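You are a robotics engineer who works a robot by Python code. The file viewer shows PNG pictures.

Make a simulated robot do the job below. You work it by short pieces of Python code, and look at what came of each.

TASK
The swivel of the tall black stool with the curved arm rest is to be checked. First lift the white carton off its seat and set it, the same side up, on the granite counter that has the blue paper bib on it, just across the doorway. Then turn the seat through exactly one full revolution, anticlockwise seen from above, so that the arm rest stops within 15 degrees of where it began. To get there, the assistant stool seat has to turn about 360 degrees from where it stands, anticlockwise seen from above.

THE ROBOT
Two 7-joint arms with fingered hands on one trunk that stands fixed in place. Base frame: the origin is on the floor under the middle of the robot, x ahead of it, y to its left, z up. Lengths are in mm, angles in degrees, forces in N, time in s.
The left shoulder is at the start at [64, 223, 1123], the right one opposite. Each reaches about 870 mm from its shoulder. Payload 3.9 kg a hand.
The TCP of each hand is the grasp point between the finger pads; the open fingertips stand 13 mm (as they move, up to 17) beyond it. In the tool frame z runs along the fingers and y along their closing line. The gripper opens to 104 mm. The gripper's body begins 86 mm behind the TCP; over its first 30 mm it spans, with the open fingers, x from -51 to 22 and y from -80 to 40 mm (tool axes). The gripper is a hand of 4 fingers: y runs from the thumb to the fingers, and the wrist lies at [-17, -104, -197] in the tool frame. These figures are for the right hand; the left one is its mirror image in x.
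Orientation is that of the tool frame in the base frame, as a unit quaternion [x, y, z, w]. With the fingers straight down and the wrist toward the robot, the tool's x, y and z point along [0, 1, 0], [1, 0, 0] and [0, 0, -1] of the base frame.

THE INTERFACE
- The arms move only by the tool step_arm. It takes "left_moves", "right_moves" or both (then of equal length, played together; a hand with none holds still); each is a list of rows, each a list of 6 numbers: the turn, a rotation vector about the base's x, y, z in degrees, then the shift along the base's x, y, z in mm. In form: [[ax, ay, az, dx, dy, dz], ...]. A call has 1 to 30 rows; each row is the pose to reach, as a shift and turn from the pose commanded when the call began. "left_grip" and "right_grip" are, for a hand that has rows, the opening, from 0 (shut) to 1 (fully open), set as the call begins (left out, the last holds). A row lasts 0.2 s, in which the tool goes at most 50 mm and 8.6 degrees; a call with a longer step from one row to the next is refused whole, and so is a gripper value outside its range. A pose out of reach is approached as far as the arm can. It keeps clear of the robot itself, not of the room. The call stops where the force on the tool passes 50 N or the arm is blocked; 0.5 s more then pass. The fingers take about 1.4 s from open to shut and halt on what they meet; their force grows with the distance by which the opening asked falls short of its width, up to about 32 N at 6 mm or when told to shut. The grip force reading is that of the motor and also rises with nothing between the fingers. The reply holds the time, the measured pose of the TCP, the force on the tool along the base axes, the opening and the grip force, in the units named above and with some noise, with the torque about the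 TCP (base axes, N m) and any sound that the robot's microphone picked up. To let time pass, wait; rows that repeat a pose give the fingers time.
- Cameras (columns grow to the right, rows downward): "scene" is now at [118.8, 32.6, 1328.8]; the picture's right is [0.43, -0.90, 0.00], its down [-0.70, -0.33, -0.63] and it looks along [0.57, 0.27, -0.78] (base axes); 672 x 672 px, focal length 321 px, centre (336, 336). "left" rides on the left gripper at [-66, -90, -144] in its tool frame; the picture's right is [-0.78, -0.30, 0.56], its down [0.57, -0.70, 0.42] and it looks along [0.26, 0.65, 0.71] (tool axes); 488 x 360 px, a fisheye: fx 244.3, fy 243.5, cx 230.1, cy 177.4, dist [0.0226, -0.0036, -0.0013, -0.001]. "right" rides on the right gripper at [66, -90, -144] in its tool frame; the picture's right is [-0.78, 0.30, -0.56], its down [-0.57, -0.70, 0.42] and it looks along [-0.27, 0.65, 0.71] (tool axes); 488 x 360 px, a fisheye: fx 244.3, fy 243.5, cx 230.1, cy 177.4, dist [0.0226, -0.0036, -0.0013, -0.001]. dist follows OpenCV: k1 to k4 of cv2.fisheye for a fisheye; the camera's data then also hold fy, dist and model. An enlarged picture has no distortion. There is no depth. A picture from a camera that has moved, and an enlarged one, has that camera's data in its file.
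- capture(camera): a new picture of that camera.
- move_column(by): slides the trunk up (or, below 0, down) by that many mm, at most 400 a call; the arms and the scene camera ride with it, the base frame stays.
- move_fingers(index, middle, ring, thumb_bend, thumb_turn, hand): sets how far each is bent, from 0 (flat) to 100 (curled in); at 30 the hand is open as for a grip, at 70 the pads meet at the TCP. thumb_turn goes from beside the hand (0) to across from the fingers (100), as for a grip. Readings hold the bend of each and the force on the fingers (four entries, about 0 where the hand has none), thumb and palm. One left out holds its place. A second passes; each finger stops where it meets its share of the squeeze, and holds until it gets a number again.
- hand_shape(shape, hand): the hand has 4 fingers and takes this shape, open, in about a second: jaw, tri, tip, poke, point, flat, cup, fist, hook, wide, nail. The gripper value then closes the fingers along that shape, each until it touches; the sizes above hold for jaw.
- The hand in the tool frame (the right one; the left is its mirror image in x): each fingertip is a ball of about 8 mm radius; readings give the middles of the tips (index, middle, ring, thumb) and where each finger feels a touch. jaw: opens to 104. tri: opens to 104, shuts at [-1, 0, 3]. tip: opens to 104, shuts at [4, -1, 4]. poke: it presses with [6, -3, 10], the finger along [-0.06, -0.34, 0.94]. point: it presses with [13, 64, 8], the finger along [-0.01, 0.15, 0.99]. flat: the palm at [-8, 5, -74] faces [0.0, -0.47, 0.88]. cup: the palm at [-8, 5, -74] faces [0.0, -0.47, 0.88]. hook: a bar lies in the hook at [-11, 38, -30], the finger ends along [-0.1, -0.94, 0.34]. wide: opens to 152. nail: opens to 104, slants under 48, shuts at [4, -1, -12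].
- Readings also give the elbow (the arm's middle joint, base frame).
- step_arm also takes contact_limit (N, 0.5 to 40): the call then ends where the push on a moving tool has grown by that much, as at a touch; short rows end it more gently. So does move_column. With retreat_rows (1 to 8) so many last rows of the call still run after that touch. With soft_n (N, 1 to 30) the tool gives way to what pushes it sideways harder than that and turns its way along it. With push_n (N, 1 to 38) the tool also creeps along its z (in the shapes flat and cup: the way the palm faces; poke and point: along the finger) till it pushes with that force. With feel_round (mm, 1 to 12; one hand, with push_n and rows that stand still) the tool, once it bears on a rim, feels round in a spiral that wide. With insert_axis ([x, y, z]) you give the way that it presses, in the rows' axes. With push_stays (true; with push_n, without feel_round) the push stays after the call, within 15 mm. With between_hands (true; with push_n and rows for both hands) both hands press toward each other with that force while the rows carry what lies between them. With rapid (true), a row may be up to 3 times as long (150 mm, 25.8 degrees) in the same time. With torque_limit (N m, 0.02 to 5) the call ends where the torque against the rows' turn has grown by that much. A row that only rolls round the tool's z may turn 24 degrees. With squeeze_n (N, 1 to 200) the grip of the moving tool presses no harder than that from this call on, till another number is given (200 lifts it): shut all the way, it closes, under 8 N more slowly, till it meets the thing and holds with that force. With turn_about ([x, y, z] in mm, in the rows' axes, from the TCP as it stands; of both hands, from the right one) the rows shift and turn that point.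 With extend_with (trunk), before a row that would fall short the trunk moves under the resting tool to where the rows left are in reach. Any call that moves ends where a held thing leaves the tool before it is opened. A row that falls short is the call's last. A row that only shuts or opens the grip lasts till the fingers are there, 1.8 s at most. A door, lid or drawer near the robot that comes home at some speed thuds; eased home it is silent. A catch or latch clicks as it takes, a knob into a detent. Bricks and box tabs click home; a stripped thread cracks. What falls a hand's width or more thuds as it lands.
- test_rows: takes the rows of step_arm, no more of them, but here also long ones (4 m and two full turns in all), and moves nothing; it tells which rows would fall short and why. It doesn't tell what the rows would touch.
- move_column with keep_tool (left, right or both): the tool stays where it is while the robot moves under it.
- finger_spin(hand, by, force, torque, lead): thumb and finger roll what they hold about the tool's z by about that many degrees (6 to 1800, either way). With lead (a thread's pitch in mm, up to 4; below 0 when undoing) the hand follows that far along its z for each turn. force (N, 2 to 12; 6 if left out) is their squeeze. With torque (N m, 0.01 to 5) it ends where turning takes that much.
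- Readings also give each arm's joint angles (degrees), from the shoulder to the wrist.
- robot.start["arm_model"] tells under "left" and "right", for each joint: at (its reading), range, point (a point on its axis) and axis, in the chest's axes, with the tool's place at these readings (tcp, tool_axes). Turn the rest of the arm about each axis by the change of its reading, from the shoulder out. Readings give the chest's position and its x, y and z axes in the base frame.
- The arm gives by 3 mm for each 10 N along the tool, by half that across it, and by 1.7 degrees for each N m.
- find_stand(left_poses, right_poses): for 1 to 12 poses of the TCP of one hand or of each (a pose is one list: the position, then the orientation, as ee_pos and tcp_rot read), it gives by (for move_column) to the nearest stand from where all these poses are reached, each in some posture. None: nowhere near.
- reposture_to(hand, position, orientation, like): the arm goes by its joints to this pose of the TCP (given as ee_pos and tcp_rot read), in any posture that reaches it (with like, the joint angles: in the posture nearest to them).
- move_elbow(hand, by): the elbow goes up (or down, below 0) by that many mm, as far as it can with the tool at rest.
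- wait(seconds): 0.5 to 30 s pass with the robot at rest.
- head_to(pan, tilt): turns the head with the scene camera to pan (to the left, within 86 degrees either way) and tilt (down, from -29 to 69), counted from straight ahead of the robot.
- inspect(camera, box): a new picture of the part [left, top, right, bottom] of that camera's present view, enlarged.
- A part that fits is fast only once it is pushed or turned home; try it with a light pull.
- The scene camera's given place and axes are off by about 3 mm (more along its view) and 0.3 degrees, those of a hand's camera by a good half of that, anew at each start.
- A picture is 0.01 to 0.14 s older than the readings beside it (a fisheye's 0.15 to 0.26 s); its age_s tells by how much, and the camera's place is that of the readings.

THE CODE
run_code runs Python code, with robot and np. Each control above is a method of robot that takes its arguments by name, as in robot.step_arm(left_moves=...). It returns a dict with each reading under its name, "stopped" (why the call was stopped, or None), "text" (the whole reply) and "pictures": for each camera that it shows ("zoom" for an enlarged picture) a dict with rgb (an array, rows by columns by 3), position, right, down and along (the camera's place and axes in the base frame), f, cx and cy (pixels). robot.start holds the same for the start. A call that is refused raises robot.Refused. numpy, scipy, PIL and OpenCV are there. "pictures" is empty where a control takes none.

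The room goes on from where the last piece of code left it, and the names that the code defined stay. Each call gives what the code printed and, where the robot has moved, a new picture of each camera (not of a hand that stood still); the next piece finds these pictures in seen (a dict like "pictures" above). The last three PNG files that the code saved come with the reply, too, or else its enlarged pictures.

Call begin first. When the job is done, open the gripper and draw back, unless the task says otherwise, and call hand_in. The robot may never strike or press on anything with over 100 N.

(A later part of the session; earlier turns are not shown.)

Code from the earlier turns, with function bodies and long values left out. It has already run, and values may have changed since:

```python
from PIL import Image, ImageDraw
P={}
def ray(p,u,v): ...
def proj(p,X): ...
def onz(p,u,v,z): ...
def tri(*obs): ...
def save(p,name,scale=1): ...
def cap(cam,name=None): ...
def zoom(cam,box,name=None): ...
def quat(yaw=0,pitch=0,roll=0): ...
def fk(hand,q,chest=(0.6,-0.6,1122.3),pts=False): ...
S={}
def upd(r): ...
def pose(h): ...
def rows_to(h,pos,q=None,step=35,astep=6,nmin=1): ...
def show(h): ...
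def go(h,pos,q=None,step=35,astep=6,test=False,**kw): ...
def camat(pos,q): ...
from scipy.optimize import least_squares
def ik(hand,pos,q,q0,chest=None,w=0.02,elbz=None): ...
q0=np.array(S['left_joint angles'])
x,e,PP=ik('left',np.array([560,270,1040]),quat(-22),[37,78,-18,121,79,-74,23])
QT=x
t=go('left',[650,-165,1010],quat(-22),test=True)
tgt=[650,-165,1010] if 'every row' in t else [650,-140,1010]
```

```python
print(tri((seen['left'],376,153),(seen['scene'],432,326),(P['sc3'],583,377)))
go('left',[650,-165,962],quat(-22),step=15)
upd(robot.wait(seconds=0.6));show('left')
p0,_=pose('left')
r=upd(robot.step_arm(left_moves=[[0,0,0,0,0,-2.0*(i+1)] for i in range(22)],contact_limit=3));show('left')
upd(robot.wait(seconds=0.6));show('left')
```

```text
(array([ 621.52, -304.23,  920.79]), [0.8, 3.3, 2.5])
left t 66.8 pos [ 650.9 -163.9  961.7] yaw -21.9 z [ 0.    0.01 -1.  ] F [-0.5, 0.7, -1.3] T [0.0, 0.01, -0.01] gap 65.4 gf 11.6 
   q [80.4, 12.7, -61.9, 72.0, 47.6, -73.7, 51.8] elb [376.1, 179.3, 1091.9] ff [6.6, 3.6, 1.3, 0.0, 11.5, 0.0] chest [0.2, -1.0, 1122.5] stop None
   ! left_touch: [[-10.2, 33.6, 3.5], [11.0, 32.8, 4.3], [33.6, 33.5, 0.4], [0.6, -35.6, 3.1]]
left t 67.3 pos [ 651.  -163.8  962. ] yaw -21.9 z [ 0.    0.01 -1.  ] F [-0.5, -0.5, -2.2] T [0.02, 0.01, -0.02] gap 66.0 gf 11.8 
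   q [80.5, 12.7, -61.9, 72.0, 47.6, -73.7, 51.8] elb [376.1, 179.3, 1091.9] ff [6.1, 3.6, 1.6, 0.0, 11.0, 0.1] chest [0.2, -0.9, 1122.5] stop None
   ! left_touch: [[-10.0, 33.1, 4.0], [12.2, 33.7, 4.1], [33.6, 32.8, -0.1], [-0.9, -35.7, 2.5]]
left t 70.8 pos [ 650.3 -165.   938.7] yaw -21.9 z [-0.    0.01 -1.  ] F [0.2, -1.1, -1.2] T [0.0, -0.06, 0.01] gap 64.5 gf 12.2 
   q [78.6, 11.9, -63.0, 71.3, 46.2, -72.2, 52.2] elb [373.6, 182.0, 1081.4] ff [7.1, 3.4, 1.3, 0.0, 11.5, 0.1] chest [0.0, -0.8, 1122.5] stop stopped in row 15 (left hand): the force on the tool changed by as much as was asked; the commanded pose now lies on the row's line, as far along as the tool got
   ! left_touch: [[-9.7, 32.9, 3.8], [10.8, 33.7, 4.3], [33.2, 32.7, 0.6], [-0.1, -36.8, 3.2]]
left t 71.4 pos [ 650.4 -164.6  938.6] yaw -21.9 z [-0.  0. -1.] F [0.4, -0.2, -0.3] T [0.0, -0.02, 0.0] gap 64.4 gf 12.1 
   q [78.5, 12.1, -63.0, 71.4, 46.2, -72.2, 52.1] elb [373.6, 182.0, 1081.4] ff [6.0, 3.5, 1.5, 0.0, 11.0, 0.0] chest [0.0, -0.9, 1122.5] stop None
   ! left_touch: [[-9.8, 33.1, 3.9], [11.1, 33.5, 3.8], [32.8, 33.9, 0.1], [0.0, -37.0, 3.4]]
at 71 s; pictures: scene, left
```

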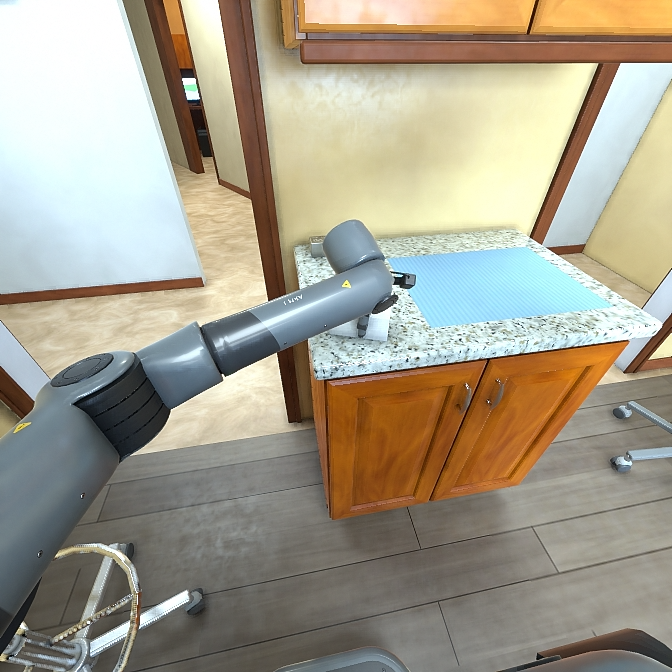

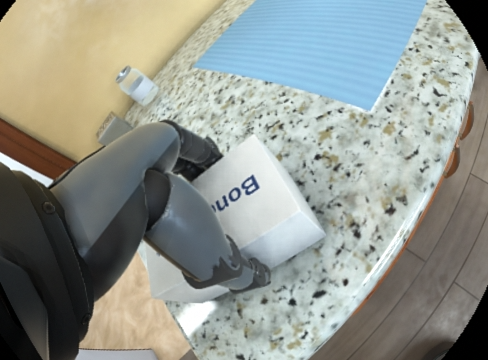

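```python
r=upd(robot.step_arm(left_moves=[[0]*6]*6,left_grip=1.0));show('left')
p0,_=pose('left')
go('left',p0+[0,0,100],step=12)
save(cap('left','l6'),'a.png',2)
go('left',[580,120,1040],quat(-10),step=30)
zz=zoom('scene',[290,240,450,400])
save(zz,'b.png')
```

```text
left t 77.5 pos [ 650.6 -164.5  938.3] yaw -21.9 z [-0.    0.01 -1.  ] F [-0.7, -0.7, -0.6] T [0.0, -0.02, 0.03] gap 95.6 gf 0.1 
   q [78.5, 12.0, -62.9, 71.3, 46.3, -72.2, 52.1] elb [373.6, 182.0, 1081.4] ff [0.0, 0.0, 0.1, 0.0, 0.1, 0.1] chest [0.1, -0.8, 1122.5] stop None
left t 80.0 pos [ 651.4 -163.4 1036.6] yaw -21.9 z [-0.    0.01 -1.  ] F [0.3, -0.1, -0.9] T [0.05, 0.0, -0.01] gap 95.6 gf 0.1 
   q [86.9, 12.3, -55.7, 69.5, 52.0, -80.1, 48.1] elb [378.8, 171.7, 1124.9] ff [0.1, 0.0, 0.0, 0.0, 0.0, 0.0] chest [0.1, -0.8, 1122.5] stop None
left t 83.4 pos [ 578.   120.1 1040.8] yaw -10.4 z [ 0. -0. -1.] F [-0.3, -0.6, 0.5] T [0.03, 0.03, 0.0] gap 95.6 gf 0.0 
   q [57.2, 56.5, -36.7, 120.9, 57.0, -91.0, 53.5] elb [300.3, 418.1, 1078.7] ff [0.1, 0.0, 0.0, 0.1, 0.0, 0.1] chest [0.3, -1.0, 1122.9] stop None
at 84 s; pictures: scene, left, a.png, b.png
```

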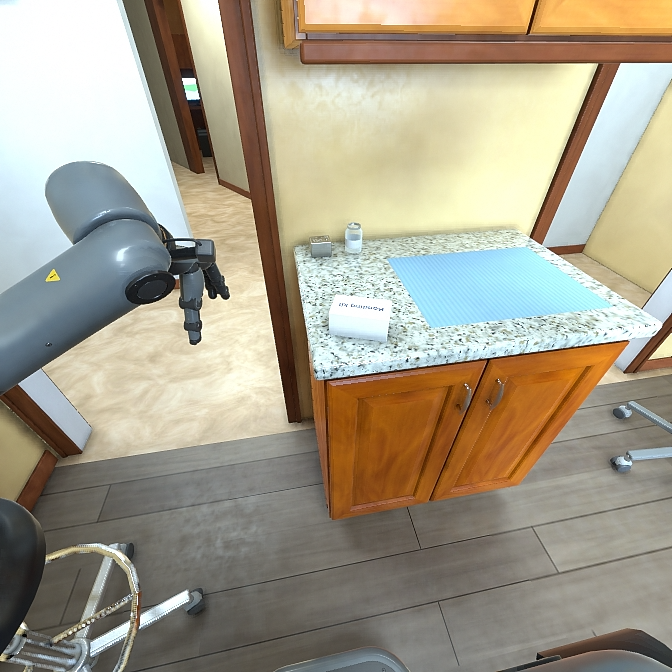

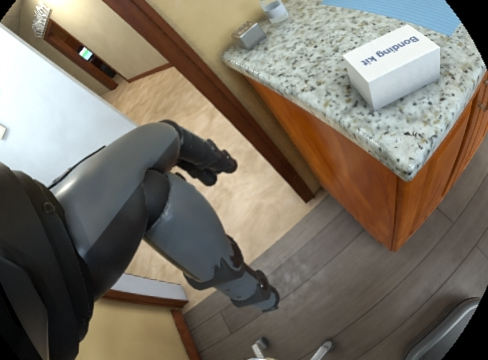

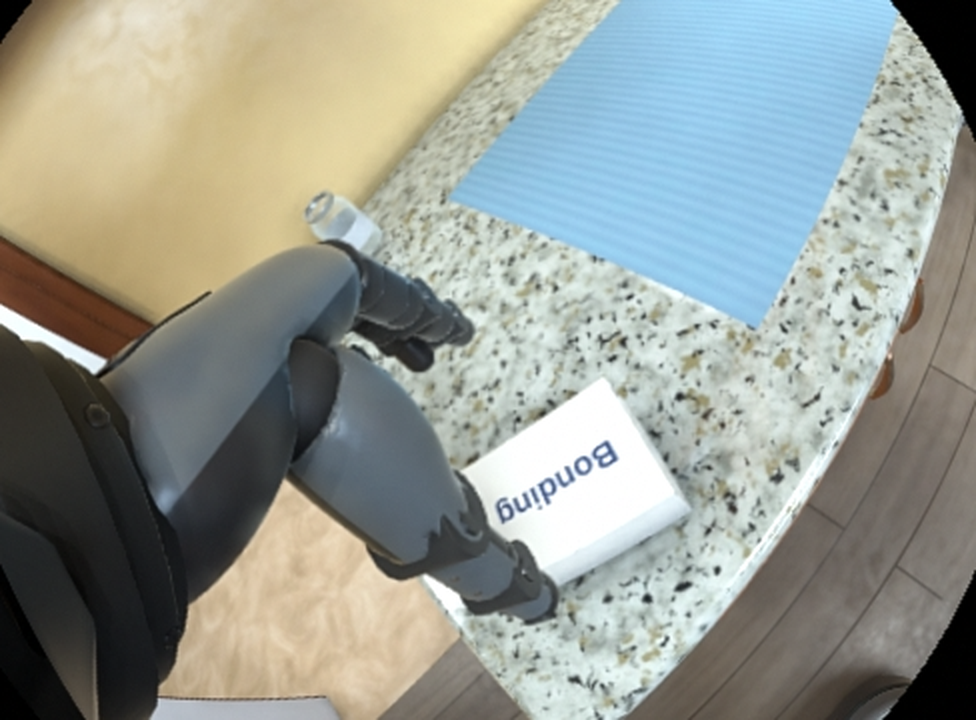

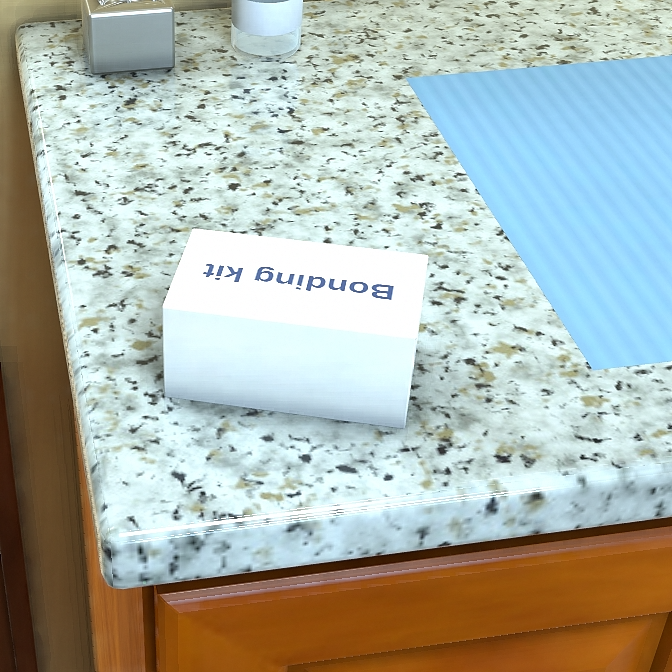

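```python
def dist_ray_circle(o,d,c,R,z,a0=0,a1=360):
    a=np.radians(np.linspace(a0,a1,1441));X=np.c_[c[0]+R*np.cos(a),c[1]+R*np.sin(a),np.full_like(a,z)]-o
    return np.linalg.norm(X-np.outer(X@d,d),axis=1).min()
sil=[]
for p,s,L in [(P['l4'],2,[(440,285),(500,222),(580,175),(670,157),(760,168),(840,215),(895,295),(916,390),(900,490),(850,575),(760,642),(650,668),(560,657),(500,625)]),
 (P['l2'],2,[(535,400),(560,342),(620,288),(700,269),(780,287),(835,345),(853,420),(835,500),(780,565),(690,589),(610,573),(560,530)]),
 (P['ref_arm2'],1,[(56,455),(75,385),(140,318),(260,262),(340,255),(430,268),(510,305),(570,365),(589,440),(575,520),(520,595),(440,643),(340,661),(230,648),(140,610),(75,530)]),
 (P['z6'],1,[(100,130),(140,125),(215,180),(235,250),(215,325),(165,365),(120,372),(60,345),(32,290),(30,255)])]:
    for u,v in L: sil.append(ray(p,u/s,v/s))
def f(x): return [dist_ray_circle(o,d,x[:2],x[2],x[3])-x[4] for o,d in sil]
s=least_squares(f,[370,660,150,685,30],diff_step=1e-3);print(s.x,np.round(s.fun,1))
SEAT=s.x
print('endA',tri((P['z6'],180,145),(P['ref_arm2'],589,126),(P['ref_arm'],597,247),(P['l2'],288.5,88.5),(P['l4'],172,50),(P['l5'],135,16)))
print('endB',tri((P['ref_arm2'],147,112),(P['ref_arm'],67,211),(P['z2'],54,318),(P['l4'],121.5,314),(P['l3'],199,321)))
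print('post',tri((P['ref_arm2'],527,140),(P['l2'],270,122),(P['l5'],122,76)))
```

```text
[353.07 657.65 140.51 671.62  44.16] [ 0.7 -1.9 -2.6 -3.4 -1.   0.2  0.1  1.2  2.8  3.5  2.2  0.4  0.5 -1.6 -2.7 -1.1 -0.9 -3.5  0.3 -0.  -0.3  2.4  5.2 -1.2 -0.2 -1.4 -2.7 -0.8 -2.3  2.3  2.3
  2.5  2.9  5.1  2.6  3.6  4.6  4.2  0.3 -3.3 -3.3 -6.   1.9  2.2 -3.3 -2.6 -2.5 -5.  -2.9  4.5  2.1 -4. ]
endA (array([550.01, 638.86, 865.32]), [3.7, 4.3, 3.9, 1.2, 4.1, 3.0])
endB (array([317.94, 872.35, 833.31]), [4.7, 4.6, 3.3, 2.0, 5.1])
post (array([550.  , 711.84, 818.28]), [7.5, 7.3, 0.4])
at 84 s; pictures: none, as the robot has not moved
```

```python
def dseat(o,d,x):
    return min(dist_ray_circle(o,d,x[:2],x[2],z) for z in np.linspace(x[3],x[3]-x[5],7))-x[4]
s=least_squares(lambda x:[dseat(o,d,x) for o,d in sil],[353,658,155,690,25,30],diff_step=1e-3);print(s.x,np.round(s.fun,1))
SEAT=s.x
upd(robot.head_to(pan=60,tilt=35))
print(go('left',[480,380,1040],quat(80),test=True))
print(proj(camat([480,380,1040],quat(80)),[[353,658,716],[550,639,865],[318,872,833]]))
print(proj(camat([400,400,1040],quat(100)),[[353,658,716],[550,639,865],[318,872,833]]))
print(go('left',[400,400,1040],quat(100),test=True))
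```

```text
[353.05 657.66 139.81 671.48  44.81  -0.  ] [ 0.6 -2.  -2.7 -3.4 -1.   0.2  0.1  1.3  2.8  3.5  2.3  0.5  0.5 -1.6 -2.7 -1.1 -0.9 -3.5  0.4  0.1 -0.3  2.5  5.2 -1.1 -0.2 -1.3 -2.7 -0.8 -2.3  2.1  2.1
  2.4  2.9  5.1  2.7  3.7  4.6  4.   0.1 -3.4 -3.4 -6.   1.9  2.3 -3.3 -2.6 -2.5 -4.9 -2.9  4.5  2.1 -4.1]
every row is in reach
left fingertips at the last pose, as now bent (base frame): [[503.0, 433.0, 1038.0], [481.0, 440.0, 1037.0], [457.0, 444.0, 1040.0], [471.0, 320.0, 1040.0]]
[[220.26 214.74]
 [250.8  130.64]
 [158.75 157.83]]
[[273.99 173.17]
 [335.83  94.93]
 [221.89  98.31]]
every row is in reach
left fingertips at the last pose, as now bent (base frame): [[403.0, 458.0, 1038.0], [380.0, 456.0, 1037.0], [356.0, 452.0, 1040.0], [412.0, 340.0, 1040.0]]
at 88 s; pictures: scene
```

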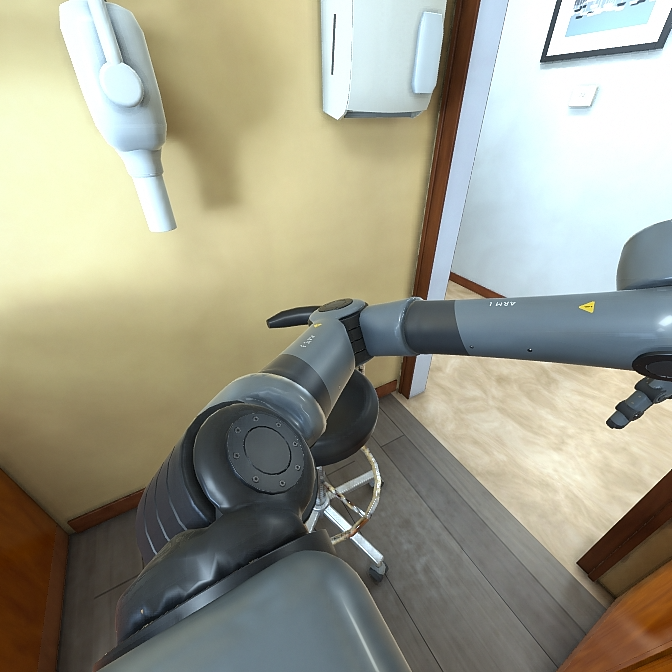

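```python
go('left',[420,400,1040],quat(100),step=25,astep=5)
upd(robot.wait(seconds=0.5))
p=cap('left','l7')
zz=zoom('left',[180,40,380,240],'z9')
```

```text
left t 94.7 pos [ 421.1  398.5 1041.2] yaw 100.0 z [ 0.  0. -1.] F [0.0, -0.1, 0.5] T [-0.01, -0.02, 0.03] gap 95.6 gf 0.1 
   q [105.1, 105.3, -94.5, 135.1, 88.4, -115.3, 143.9] elb [128.4, 487.3, 1238.5] ff [0.0, 0.0, 0.0, 0.0, 0.0, 0.0] chest [0.0, -0.5, 1122.5] stop None
at 96 s; pictures: scene, left, 152_zoom.png
```

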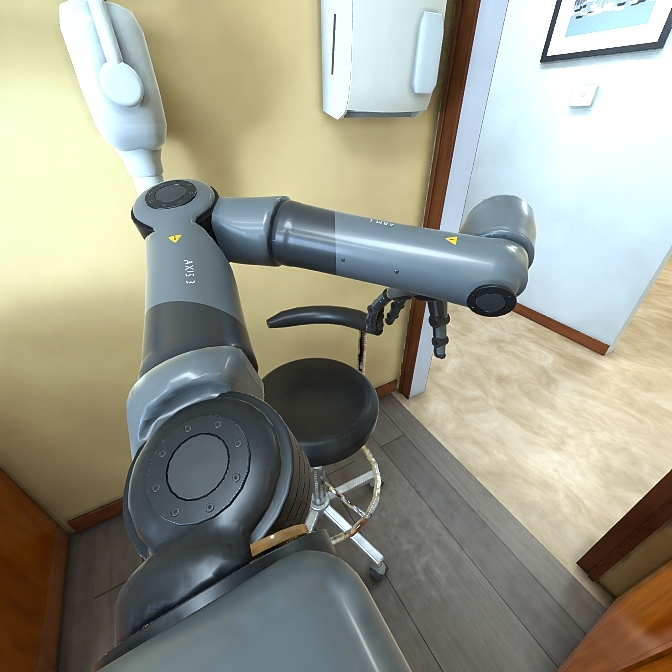

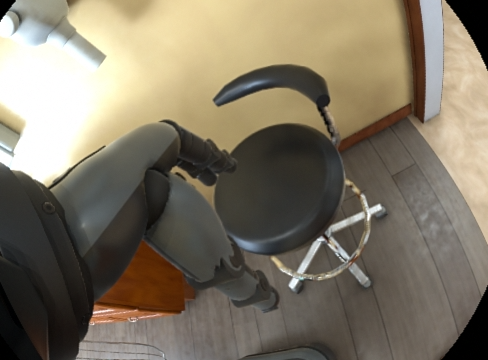

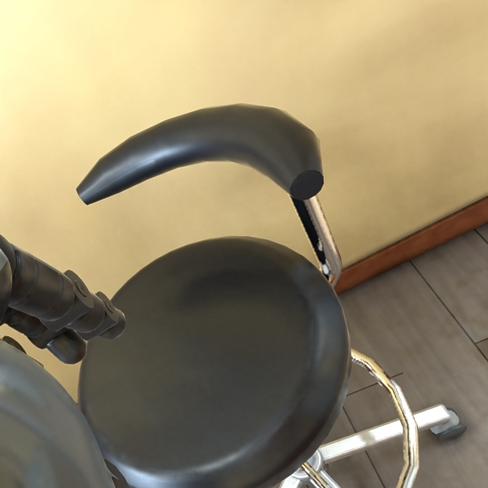

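```python
z9=P['z9']
print('endA',tri((P['z6'],180,145),(z9,307,184),(P['l2'],288.5,88.5),(P['l4'],172,50),(P['l5'],135,16)))
print('endB',tri((z9,81,197),(P['z2'],54,318),(P['l4'],121.5,314),(P['l3'],199,321)))
asil=[]
for p,s_,L in [(z9,1,[(125,141),(165,121),(205,109),(240,104),(275,110),(160,174),(200,162),(230,160),(255,169)]),
 (P['l4'],2,[(265,150),(230,205),(205,265),(315,205),(295,245)]),
 (P['l5'],1,[(95,42),(70,90),(50,135),(38,175),(122,75),(100,110),(85,150)]),
 (P['ref_arm2'],1,[(270,50),(350,44),(430,44),(510,54),(300,120),(380,117),(460,122),(520,135)]),
 (P['l2'],2,[(485,218),(455,258),(440,285),(545,232),(505,278),(475,330),(460,390)]),
 (P['z2'],1,[(50,165),(38,205),(33,250),(78,185),(70,225),(67,270)])]:
    for u,v in L: asil.append(ray(p,u/s_,v/s_))
CEN=np.array([353,658.])
def cl(x,a=np.linspace(-10,105,400)):
    t=(a-45)/50;R=x[0]+x[1]*t+x[5]*t*t;z=x[2]+x[3]*t
    return np.c_[CEN[0]+R*np.cos(np.radians(a)),CEN[1]+R*np.sin(np.radians(a)),z]
def fa(x):
    X0=cl(x);out=[]
    for o,d in asil:
        X=X0-o;out.append(np.linalg.norm(X-np.outer(X@d,d),axis=1).min()-x[4])
    return out
s=least_squares(fa,[205,5,850,-10,27,0.1]);print(s.x,np.round(s.fun,1));ARM=s.x
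print(cl(ARM,np.array([0,20,45,70,95])))
```

```text
endA (array([547.35, 639.63, 864.36]), [1.7, 2.7, 1.4, 3.1, 1.9])
endB (array([316.34, 874.53, 830.51]), [1.9, 1.2, 2.5, 2.3])
[215.08  10.   838.6  -18.66  27.34   5.79] [ 1.9  1.6  0.9  1.2 -2.2 -0.8 -0.7 -0.6  3.5 -0.8  1.4  0.1  0.   0.3  0.1 -5.1 -6.  -7.3  4.1  0.1  0.8  4.6  4.1  5.2  5.8 -3.2 -2.9 -4.8 -6.  -0.2 -0.5
 -1.3  1.9  2.2  0.7  2.4 -1.2 -0.7 -2.8  2.4  2.4 -0.6]
[[563.78 658.   855.39]
 [551.77 730.35 847.93]
 [505.08 810.08 838.6 ]
 [428.77 866.17 829.27]
 [332.88 887.99 819.94]]
at 96 s; pictures: none, as the robot has not moved
```

```python
def arcpose(th,mode,R=215,z=840):
    return np.array([CEN[0]+R*np.cos(np.radians(th)),CEN[1]+R*np.sin(np.radians(th)),z]),quat(th+(0 if mode=='A' else -180))
for cz in (1070,1122,1200):
  print('chest',cz)
  for mode,ths,q0 in [('A',range(30,211,20),[10,80,20,60,90,-80,20]),('B',range(130,331,20),[-20,60,50,60,90,-80,-90]),('A',range(250,411,20),[20,80,0,100,90,-60,-90])]:
    for th in ths:
        pos,q=arcpose(th,mode)
        x,e,PP=ik('left',pos,q,q0,chest=[0,0,cz],w=0.01,elbz=cz+20)
        if e<3:q0=x
        print(mode,th,x.round(),round(e),PP[3].round())
```

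```text
chest 1070
A 30 [ 48.  89. -63.  52. 102. -42.   5.] 0 [ 181.  495. 1090.]
A 50 [ 47.  90. -68.  48.  94. -42.  25.] 0 [ 175.  497. 1090.]
A 70 [ 34.  94. -58.  51.  83. -46.  49.] 0 [ 146.  505. 1090.]
A 90 [  3.  96. -27.  59.  72. -56.  72.] 0 [ 101.  511. 1090.]
A 110 [-31.  93.  10.  68.  64. -70.  91.] 0 [  51.  512. 1090.]
A 130 [-51.  87.  32.  80.  61. -85. 110.] 0 [   4.  507. 1090.]
A 150 [ -61.   81.   43.   92.   64. -100.  130.] 0 [ -35.  497. 1090.]
A 170 [ -66.   76.   49.  104.   74. -112.  154.] 0 [ -61.  487. 1090.]
A 190 [ -66.   74.   51.  107.   88. -115.  172.] 38 [ -69.  484. 1086.]
A 210 [-20. 147. -40. 110. 157. -73. 172.] 14 [ 142.  401. 1286.]
B 130 [   7.   85.   23.   19.   92. -107. -114.] 43 [ 112.  511. 1062.]
B 150 [-57.  82.  47.  52. 133. -87. -91.] 0 [ -21.  501. 1090.]
B 170 [-66.  53.  66.  94. 113. -74. -58.] 1 [-143.  432. 1043.]
B 190 [-66.  33.  68. 124.  92. -67. -27.] 2 [-192.  355.  998.]
B 210 [-66.  23.  60. 144.  67. -66.   7.] 8 [-203.  311.  974.]
B 230 [-66.  43.  47. 144.  46. -69.  51.] 62 [-171.  392. 1009.]
B 250 [-66.  77.  41. 144.  43. -85. 103.] 55 [ -58.  489. 1089.]
B 270 [ -40.   91.   22.  143.   54. -103.  134.] 0 [  34.  511. 1090.]
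B 290 [  24.   94.  -34.  126.   69. -110.  150.] 0 [ 134.  507. 1090.]
B 310 [  55.   84.  -63.  100.   78. -113.  157.] 0 [ 207.  485. 1090.]
B 330 [  71.   71.  -79.   65.   85. -112.  157.] 0 [ 275.  442. 1090.]
A 250 [ 124.  139. -132.  119.  122.  -98. -105.] 0 [ -12.  487. 1090.]
A 270 [ 137.  133. -143.  112.  123.  -85.  -88.] 0 [  26.  497. 1090.]
A 290 [ 135.  120. -147.  104.  133.  -66.  -78.] 5 [  69.  501. 1140.]
A 310 [ -2.  94.  -2.  92. 125. -63. -57.] 0 [  97.  512. 1090.]
A 330 [ 18.  94. -23.  82. 119. -55. -43.] 0 [ 127.  508. 1090.]
A 350 [ 33.  92. -40.  71. 113. -49. -28.] 0 [ 151.  503. 1090.]
A 370 [ 42.  90. -52.  60. 107. -45. -13.] 0 [ 170.  498. 1090.]
A 390 [ 48.  89. -63.  52. 102. -42.   5.] 0 [ 181.  495. 1090.]
A 410 [ 47.  90. -68.  48.  94. -42.  25.] 0 [ 175.  497. 1090.]
chest 1122
A 30 [ 61.  84. -92.  46. 121. -33.  -3.] 0 [ 209.  484. 1141.]
A 50 [  65.   83. -109.   40.  122.  -30.   18.] 0 [ 214.  481. 1142.]
A 70 [ 53.  90. -95.  48.  97. -35.  51.] 0 [ 175.  497. 1142.]
A 90 [ 23.  97. -60.  58.  78. -46.  77.] 0 [ 122.  509. 1142.]
A 110 [-21.  96. -12.  67.  69. -61.  96.] 0 [  67.  513. 1142.]
A 130 [-48.  90.  18.  78.  64. -77. 115.] 0 [  17.  509. 1142.]
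A 150 [-60.  83.  32.  91.  66. -92. 134.] 0 [ -23.  501. 1142.]
A 170 [ -65.   78.   40.  102.   75. -103.  156.] 0 [ -50.  492. 1142.]
A 190 [ -59.   70.   42.  107.   81. -115.  172.] 33 [ -72.  481. 1106.]
A 210 [-37. 147. -30. 108. 162. -65. 171.] 7 [ 182.  406. 1313.]
B 130 [   6.   82.   19.   19.   95. -102. -116.] 46 [ 112.  509. 1094.]
B 150 [ -51.   88.   24.   45.  149.  -81. -101.] 0 [   7.  507. 1142.]
B 170 [-66.  54.  58.  92. 115. -67. -63.] 1 [-140.  435. 1094.]
B 190 [-66.  33.  59. 121.  89. -61. -30.] 2 [-191.  353. 1045.]
B 210 [-66.  20.  49. 142.  57. -59.   7.] 3 [-204.  296. 1016.]
B 230 [-66.  37.  31. 144.  25. -62.  56.] 40 [-182.  367. 1042.]
B 250 [-66.  77.  26. 144.  26. -79. 112.] 35 [ -62.  487. 1133.]
B 270 [-33.  94.   5. 141.  48. -97. 139.] 0 [  49.  512. 1142.]
B 290 [  33.   93.  -52.  124.   66. -103.  153.] 0 [ 147.  505. 1142.]
B 310 [  60.   83.  -76.   99.   78. -104.  159.] 0 [ 218.  480. 1142.]
B 330 [  75.   68.  -95.   62.   93. -102.  157.] 0 [ 289.  430. 1142.]
A 250 [ 126.  136. -143.  116.  119.  -90. -110.] 0 [  -0.  491. 1142.]
A 270 [ 128.  124. -147.  110.  129.  -73.  -96.] 3 [  46.  500. 1177.]
A 290 [-17.  94.   5. 100. 130. -65. -77.] 0 [  74.  512. 1142.]
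A 310 [  8.  95. -20.  91. 128. -56. -62.] 0 [ 109.  510. 1142.]
A 330 [ 28.  93. -42.  80. 125. -48. -48.] 0 [ 140.  506. 1142.]
A 350 [ 43.  91. -59.  69. 122. -42. -34.] 0 [ 167.  499. 1142.]
A 370 [ 53.  87. -75.  56. 120. -37. -19.] 0 [ 191.  491. 1142.]
A 390 [ 61.  84. -92.  45. 122. -33.  -3.] 0 [ 210.  483. 1142.]
A 410 [  65.   83. -109.   40.  122.  -30.   18.] 0 [ 214.  481. 1142.]
chest 1200
A 30 [  58.   73. -101.   32.  141.  -28.  -15.] 6 [ 243.  463. 1175.]
A 50 [  54.   74. -104.   32.  126.  -25.   16.] 9 [ 229.  471. 1168.]
A 70 [  55.   78. -117.   37.  118.  -24.   47.] 6 [ 215.  479. 1178.]
A 90 [  62.   82. -135.   47.  111.  -26.   77.] 1 [ 202.  487. 1204.]
A 110 [ 35.  96. -93.  63.  82. -43. 105.] 0 [ 129.  508. 1220.]
A 130 [-23.  97. -25.  74.  73. -62. 122.] 0 [  63.  513. 1220.]
A 150 [-49.  91.   7.  85.  72. -78. 140.] 0 [  15.  509. 1220.]
A 170 [-59.  86.  20.  96.  78. -89. 160.] 0 [ -15.  502. 1220.]
A 190 [ -44.   61.   28.  103.   67. -115.  172.] 23 [ -64.  469. 1111.]
A 210 [-60. 144. -13. 101. 164. -57. 171.] 5 [ 213.  427. 1335.]
B 130 [   5.   76.   14.   19.   98.  -95. -120.] 57 [ 112.  505. 1141.]
B 150 [ -22.   89.  -21.   34.  164.  -78. -111.] 4 [  49.  512. 1183.]
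B 170 [-66.  61.  43.  84. 125. -55. -73.] 2 [-118.  454. 1180.]
B 190 [-66.  35.  47. 115.  87. -49. -34.] 3 [-186.  362. 1122.]
B 210 [-66.  22.  36. 134.  47. -47.   8.] 3 [-201.  300. 1091.]
B 230 [-66.  33.  17. 141.   7. -55.  62.] 6 [-190.  342. 1105.]
B 250 [-65.  84.   9. 141.  12. -73. 127.] 0 [ -38.  496. 1220.]
B 270 [  0.  98. -42. 136.  40. -87. 149.] 0 [  92.  512. 1220.]
B 290 [ 53.  89. -86. 119.  62. -90. 160.] 0 [ 181.  495. 1220.]
B 310 [ 70.  76. -99.  93.  81. -90. 163.] 0 [ 250.  461. 1220.]
B 330 [  86.   48. -144.   48.  131.  -80.  149.] 0 [ 346.  355. 1215.]
A 250 [ -41.   92.   14.  109.  124.  -76. -115.] 0 [  33.  511. 1220.]
A 270 [ -18.   96.   -7.  103.  132.  -65. -100.] 0 [  72.  513. 1220.]
A 290 [ 11.  96. -36.  95. 136. -55. -87.] 0 [ 111.  510. 1220.]
A 310 [ 36.  93. -61.  85. 140. -46. -75.] 0 [ 148.  504. 1220.]
A 330 [ 53.  88. -81.  71. 145. -39. -65.] 0 [ 185.  494. 1220.]
A 350 [  67.   80. -105.   53.  159.  -34.  -59.] 0 [ 229.  474. 1220.]
A 370 [  66.   73. -113.   37.  164.  -32.  -44.] 2 [ 252.  459. 1197.]
A 390 [  58.   73. -102.   32.  142.  -28.  -15.] 6 [ 243.  463. 1175.]
A 410 [  54.   74. -104.   32.  126.  -25.   16.] 9 [ 229.  471. 1169.]
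at 96 s; pictures: none, as the robot has not moved
```

```python
pos,q=arcpose(22,'A',R=208,z=985)
t=go('left',pos,q,test=True);print(t)
go('left',pos,q,step=25,astep=5,left_grip=1.0)
upd(robot.wait(seconds=0.5))
p=cap('left','l8')
def overlay(p,X,name,sc=2):
    im=Image.fromarray(p['rgb']);im=im.resize((int(im.width*sc),int(im.height*sc)),Image.LANCZOS);d=ImageDraw.Draw(im)
    for u,v in proj(p,X)*sc: d.ellipse([u-2.5,v-2.5,u+2.5,v+2.5],fill='red')
    im.save(name)
overlay(p,cl(ARM,np.arange(0,101,10)),'a.png')
```

```text
every row is in reach
left fingertips at the last pose, as now bent (base frame): [[604.0, 747.0, 982.0], [598.0, 770.0, 981.0], [589.0, 792.0, 984.0], [491.0, 714.0, 984.0]]
left t 101.4 pos [545.8 736.8 986.2] yaw 22.2 z [ 0.  0. -1.] F [0.5, -0.2, 0.3] T [-0.01, -0.02, 0.02] gap 95.6 gf 0.0 
   q [88.7, 95.7, -105.6, 56.8, 118.0, -46.0, -4.7] elb [174.7, 484.0, 1215.3] ff [0.0, 0.0, 0.0, 0.0, 0.1, 0.1] chest [-0.8, 0.2, 1121.3] stop None
at 102 s; pictures: scene, left, a.png
```

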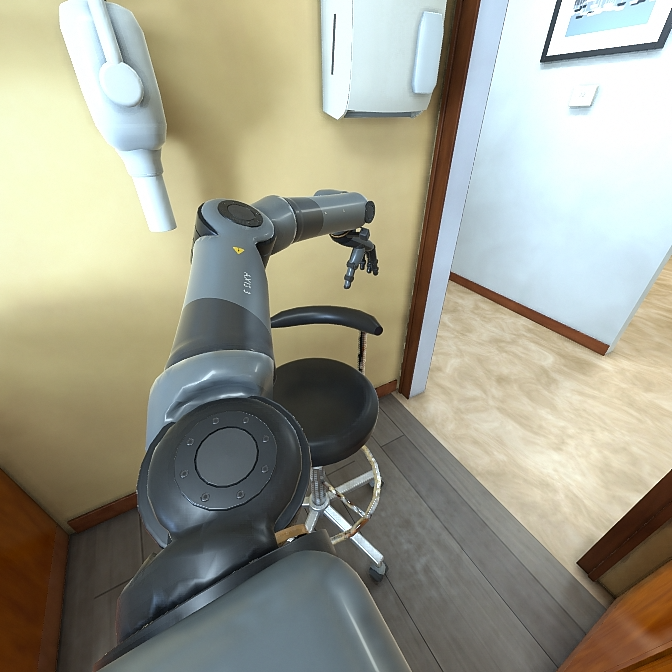

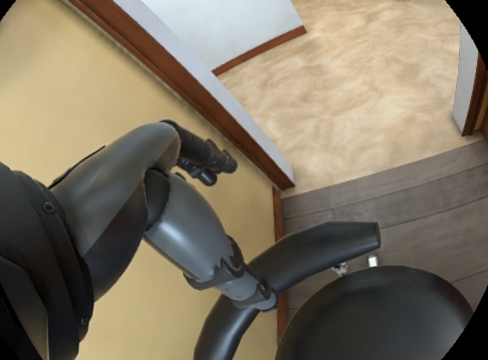

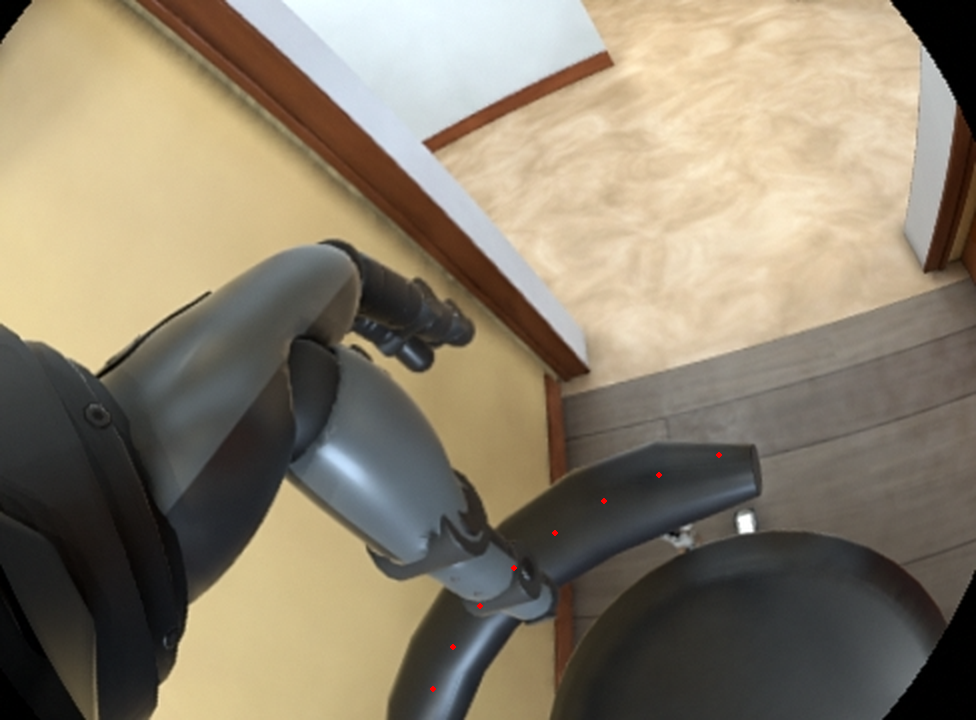

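```python
l8=P['l8']
asil2=[ray(l8,u/2,v/2) for u,v in [(655,443),(600,463),(550,487),(500,522),(440,592),(410,640),(390,695),(650,540),(600,563),(560,588),(515,630),(485,675),(467,718)]]
asil_all=asil[:21]+asil[29:]+asil2
def fa2(x):
    X0=cl(x);out=[]
    for o,d in asil_all:
        X=X0-o;out.append(np.linalg.norm(X-np.outer(X@d,d),axis=1).min()-x[4])
    return out
s=least_squares(fa2,ARM);print(s.x,np.round(s.fun,1));ARM=s.x
for a in (0,10,20,30,45,60,70,80,95):
    X=cl(ARM,np.array([a]))[0];print(a,X,np.linalg.norm(X[:2]-CEN).round(1))
print(tri((l8,378,235),(P['z6'],180,145),(z9,307,184),(P['l2'],288.5,88.5),(P['l4'],172,50),(P['l5'],135,16)))
upd(robot.hand_shape(shape='jaw',hand='left'));show('left');print(S['left_fingertips'])
```

```text
[215.75  16.87 836.88 -22.32  27.55  -0.64] [ 3.9  2.6  1.5  2.2  0.3 -2.3 -1.4 -1.9  0.1 -0.1  2.3  1.1 -2.  -1.4 -0.6 -4.5 -4.5 -5.2  3.1 -1.2 -1.   2.   0.7 -0.6 -2.2  0.3  0.1  2.  -0.5  0.  -1.4
  1.6  1.4 -2.7 -2.6 -1.5  0.5  1.7 -0.1  0.9  0.4 -0.   1.   1.1  1.6  2.6  2.9]
0 [553.05 658.   856.97] 200.1
10 [553.54 693.36 852.51] 203.6
20 [547.66 728.85 848.05] 207.2
30 [535.41 763.32 843.58] 210.6
45 [505.56 810.56 836.88] 215.7
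60 [463.38 849.18 830.19] 220.8
70 [429.62 868.51 825.72] 224.0
80 [392.46 881.79 821.26] 227.2
95 [332.78 889.1  814.56] 232.0
(array([547.77, 639.56, 864.35]), [1.1, 2.0, 2.6, 1.2, 3.2, 1.9])
left t 105.1 pos [546.3 736.9 985.8] yaw 22.3 z [-0.  0. -1.] F [0.8, -0.1, -0.3] T [-0.01, 0.01, -0.01] gap 95.6 gf 0.0 
   q [88.8, 95.7, -105.6, 57.0, 117.7, -46.0, -4.5] elb [174.7, 484.0, 1215.3] ff [0.1, 0.0, 0.0, 0.1, 0.1, 0.0] chest [-0.1, -0.5, 1122.6] stop None
[[-12.2, 57.0, 2.6], [12.0, 60.1, 4.3], [34.2, 60.3, 1.3], [-0.4, -60.4, 1.5]]
at 105 s; pictures: scene
```

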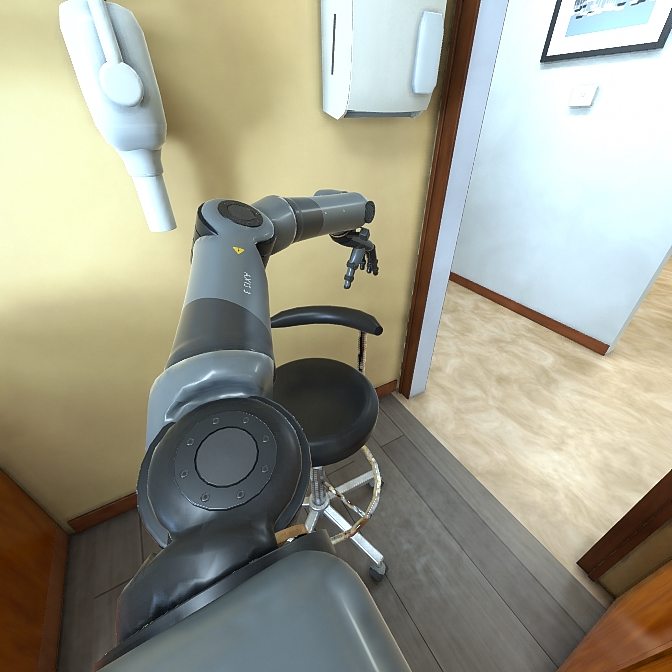

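```python
ax=np.array([[CEN[0],CEN[1],z] for z in range(100,561,20)])
overlay(P['ref_base2'],ax,'a.png',1);overlay(P['l7'],ax,'b.png',2.5);overlay(P['s_scene'],ax,'c.png',1.5)
```

```text
at 105 s; pictures: a.png, b.png, c.png
```

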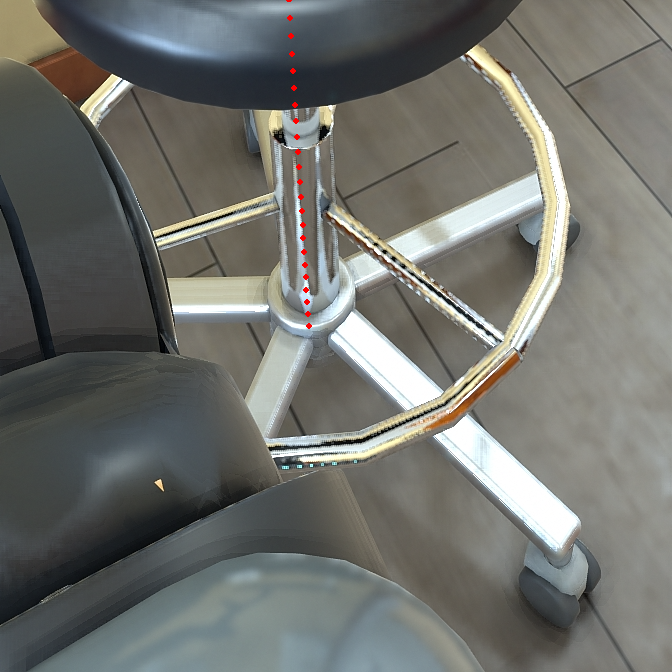

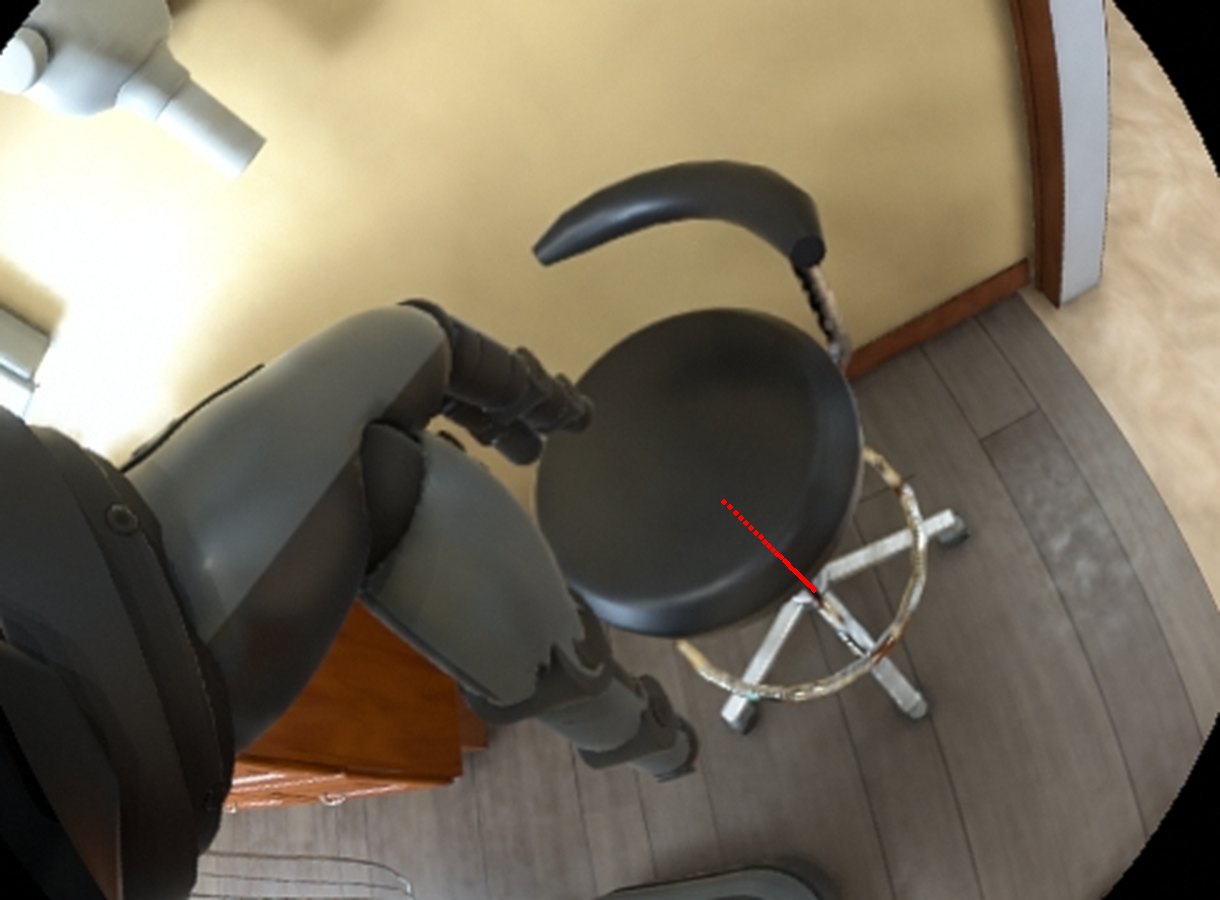

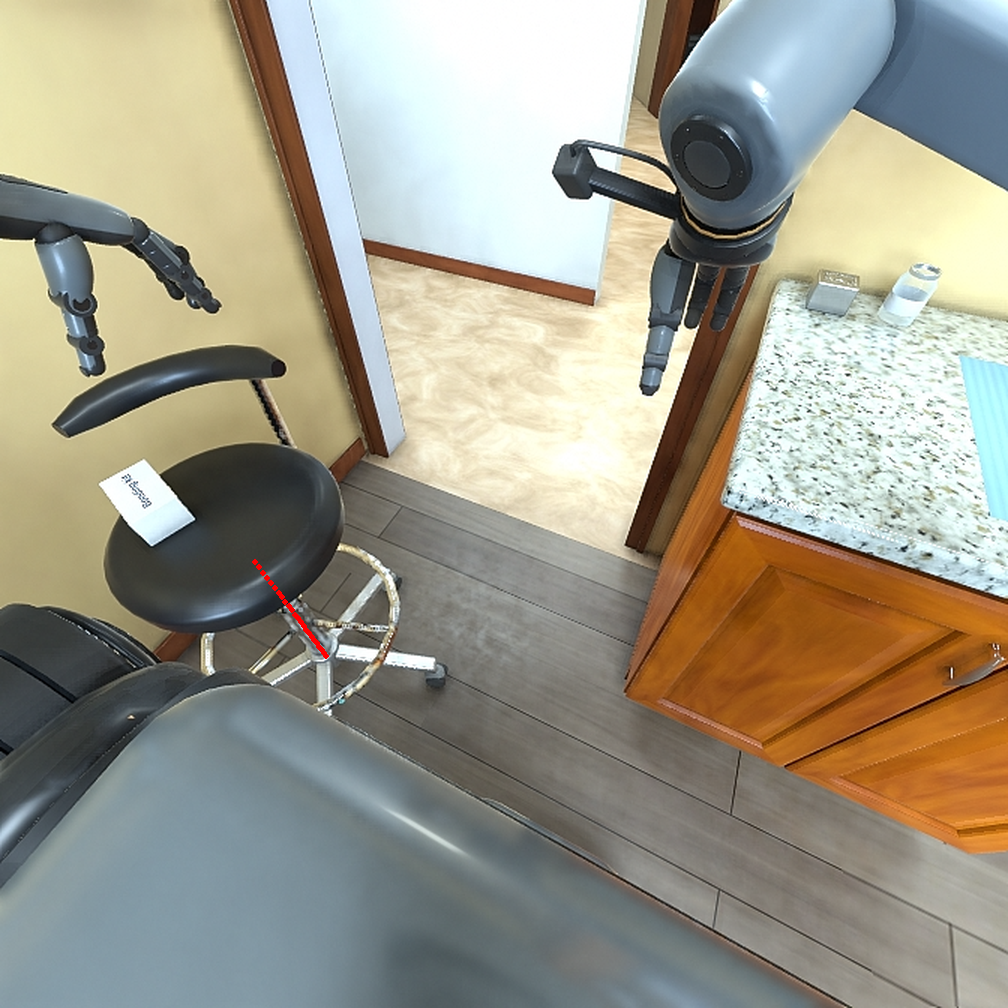

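```python
pos,_=arcpose(24,'A',R=208.5,z=905)
go('left',pos,quat(22),step=15)
pos,_=arcpose(24,'A',R=208.5,z=844)
print(go('left',pos,quat(22),test=True))
go('left',pos,quat(22),step=6,contact_limit=4)
upd(robot.wait(seconds=0.5))
overlay(cap('left','l9'),cl(ARM,np.arange(0,101,10)),'a.png')
```

```text
left t 108.9 pos [544.5 742.2 903.4] yaw 22.3 z [-0.  0. -1.] F [0.3, 0.4, -0.9] T [-0.01, -0.03, -0.01] gap 95.6 gf 0.1 
   q [76.6, 91.9, -103.9, 54.9, 125.2, -36.8, -8.8] elb [188.9, 486.9, 1188.9] ff [0.0, 0.0, 0.1, 0.1, 0.0, 0.0] chest [-0.1, -0.3, 1122.6] stop None
every row is in reach
left fingertips at the last pose, as now bent (base frame): [[600.0, 753.0, 842.0], [594.0, 776.0, 841.0], [585.0, 798.0, 844.0], [487.0, 721.0, 844.0]]
left t 111.8 pos [543.1 743.6 843.9] yaw 22.0 z [-0. -0. -1.] F [0.0, 0.0, -0.1] T [-0.02, -0.01, 0.04] gap 95.6 gf 0.1 
   q [69.1, 86.0, -103.1, 48.7, 134.1, -32.8, -15.6] elb [210.2, 482.0, 1160.2] ff [0.0, 0.0, 0.0, 0.0, 0.0, 0.0] chest [-0.4, 0.9, 1121.0] stop None
at 113 s; pictures: scene, left, a.png
```

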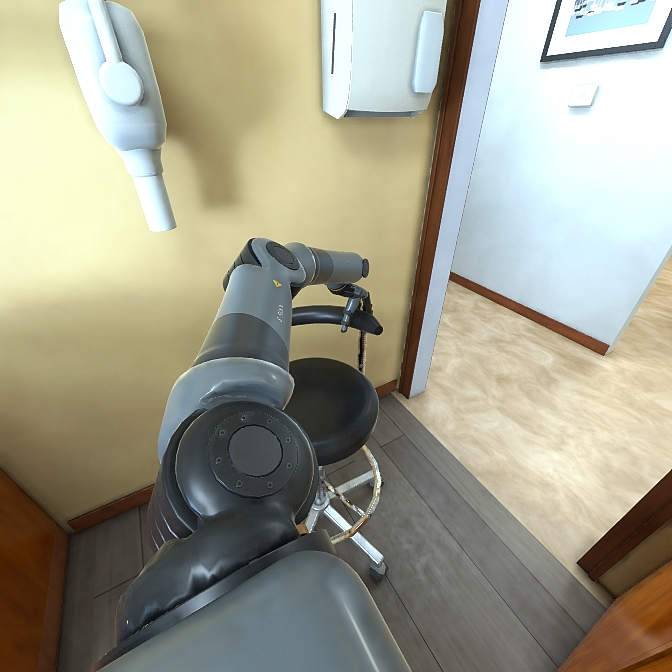

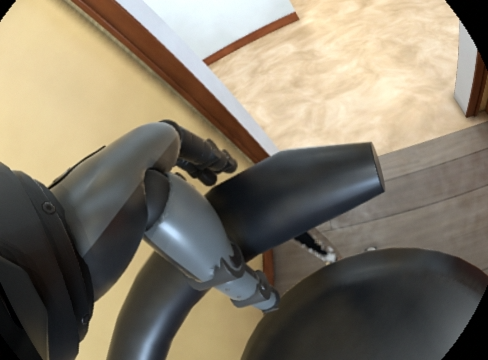

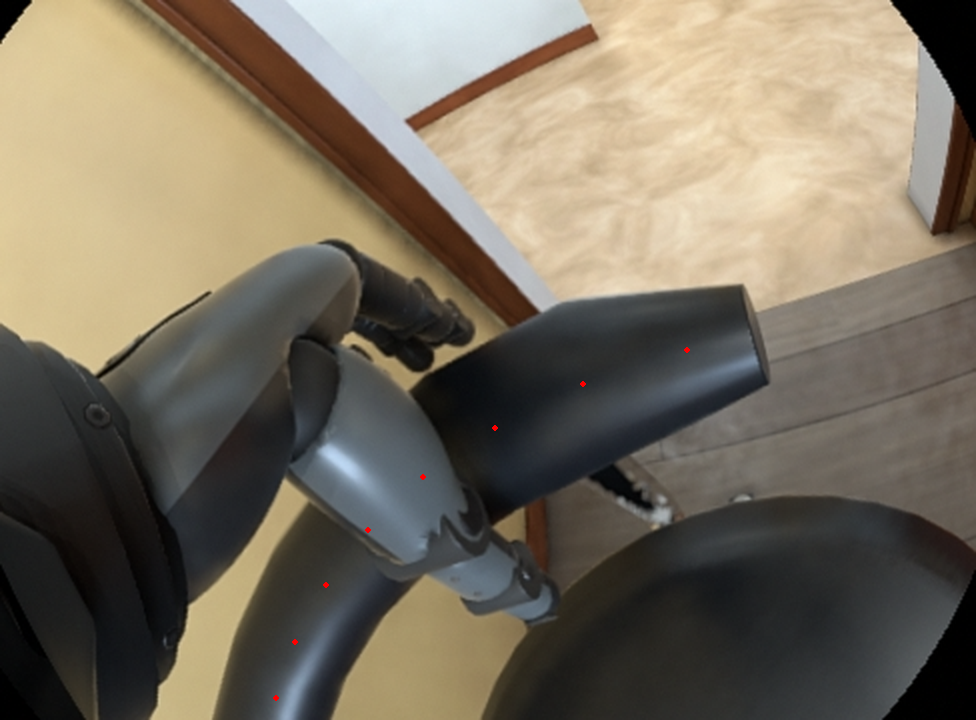

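```python
r=upd(robot.step_arm(left_moves=[[0]*6]*8,left_grip=0.0,squeeze_n=7));show('left');print(S['left_fingertips'])
upd(robot.wait(seconds=1));show('left')
```

```text
left t 118.5 pos [543.  743.7 844. ] yaw 21.9 z [-0. -0. -1.] F [1.7, 1.3, 0.7] T [0.03, -0.04, -0.08] gap 47.3 gf 6.4 
   q [68.9, 85.9, -103.0, 48.5, 134.1, -32.6, -15.8] elb [210.5, 482.8, 1158.8] ff [3.7, 3.1, 1.5, 0.1, 6.2, 0.0] chest [-0.0, 1.1, 1121.0] stop None
   ! left_touch: [[-9.1, 22.1, 2.6], [11.5, 22.9, 2.1], [31.2, 24.3, 0.6], [0.6, -31.8, -1.1]]
[[-8.8, 27.0, 3.5], [10.6, 27.5, 3.4], [32.4, 30.1, 1.3], [-0.2, -38.1, 2.9]]
left t 119.5 pos [543.  743.7 844. ] yaw 21.9 z [-0. -0. -1.] F [2.1, 1.2, 0.2] T [0.03, -0.01, -0.08] gap 47.3 gf 6.5 
   q [68.9, 85.9, -103.0, 48.5, 134.1, -32.6, -15.8] elb [210.5, 482.8, 1158.8] ff [3.8, 3.1, 1.6, 0.0, 6.4, 0.0] chest [0.1, 1.1, 1121.0] stop None
   ! left_touch: [[-8.3, 21.7, 2.4], [12.0, 23.3, 2.3], [31.9, 24.5, 0.1], [0.4, -33.0, -1.0]]
at 120 s; pictures: scene, left
```

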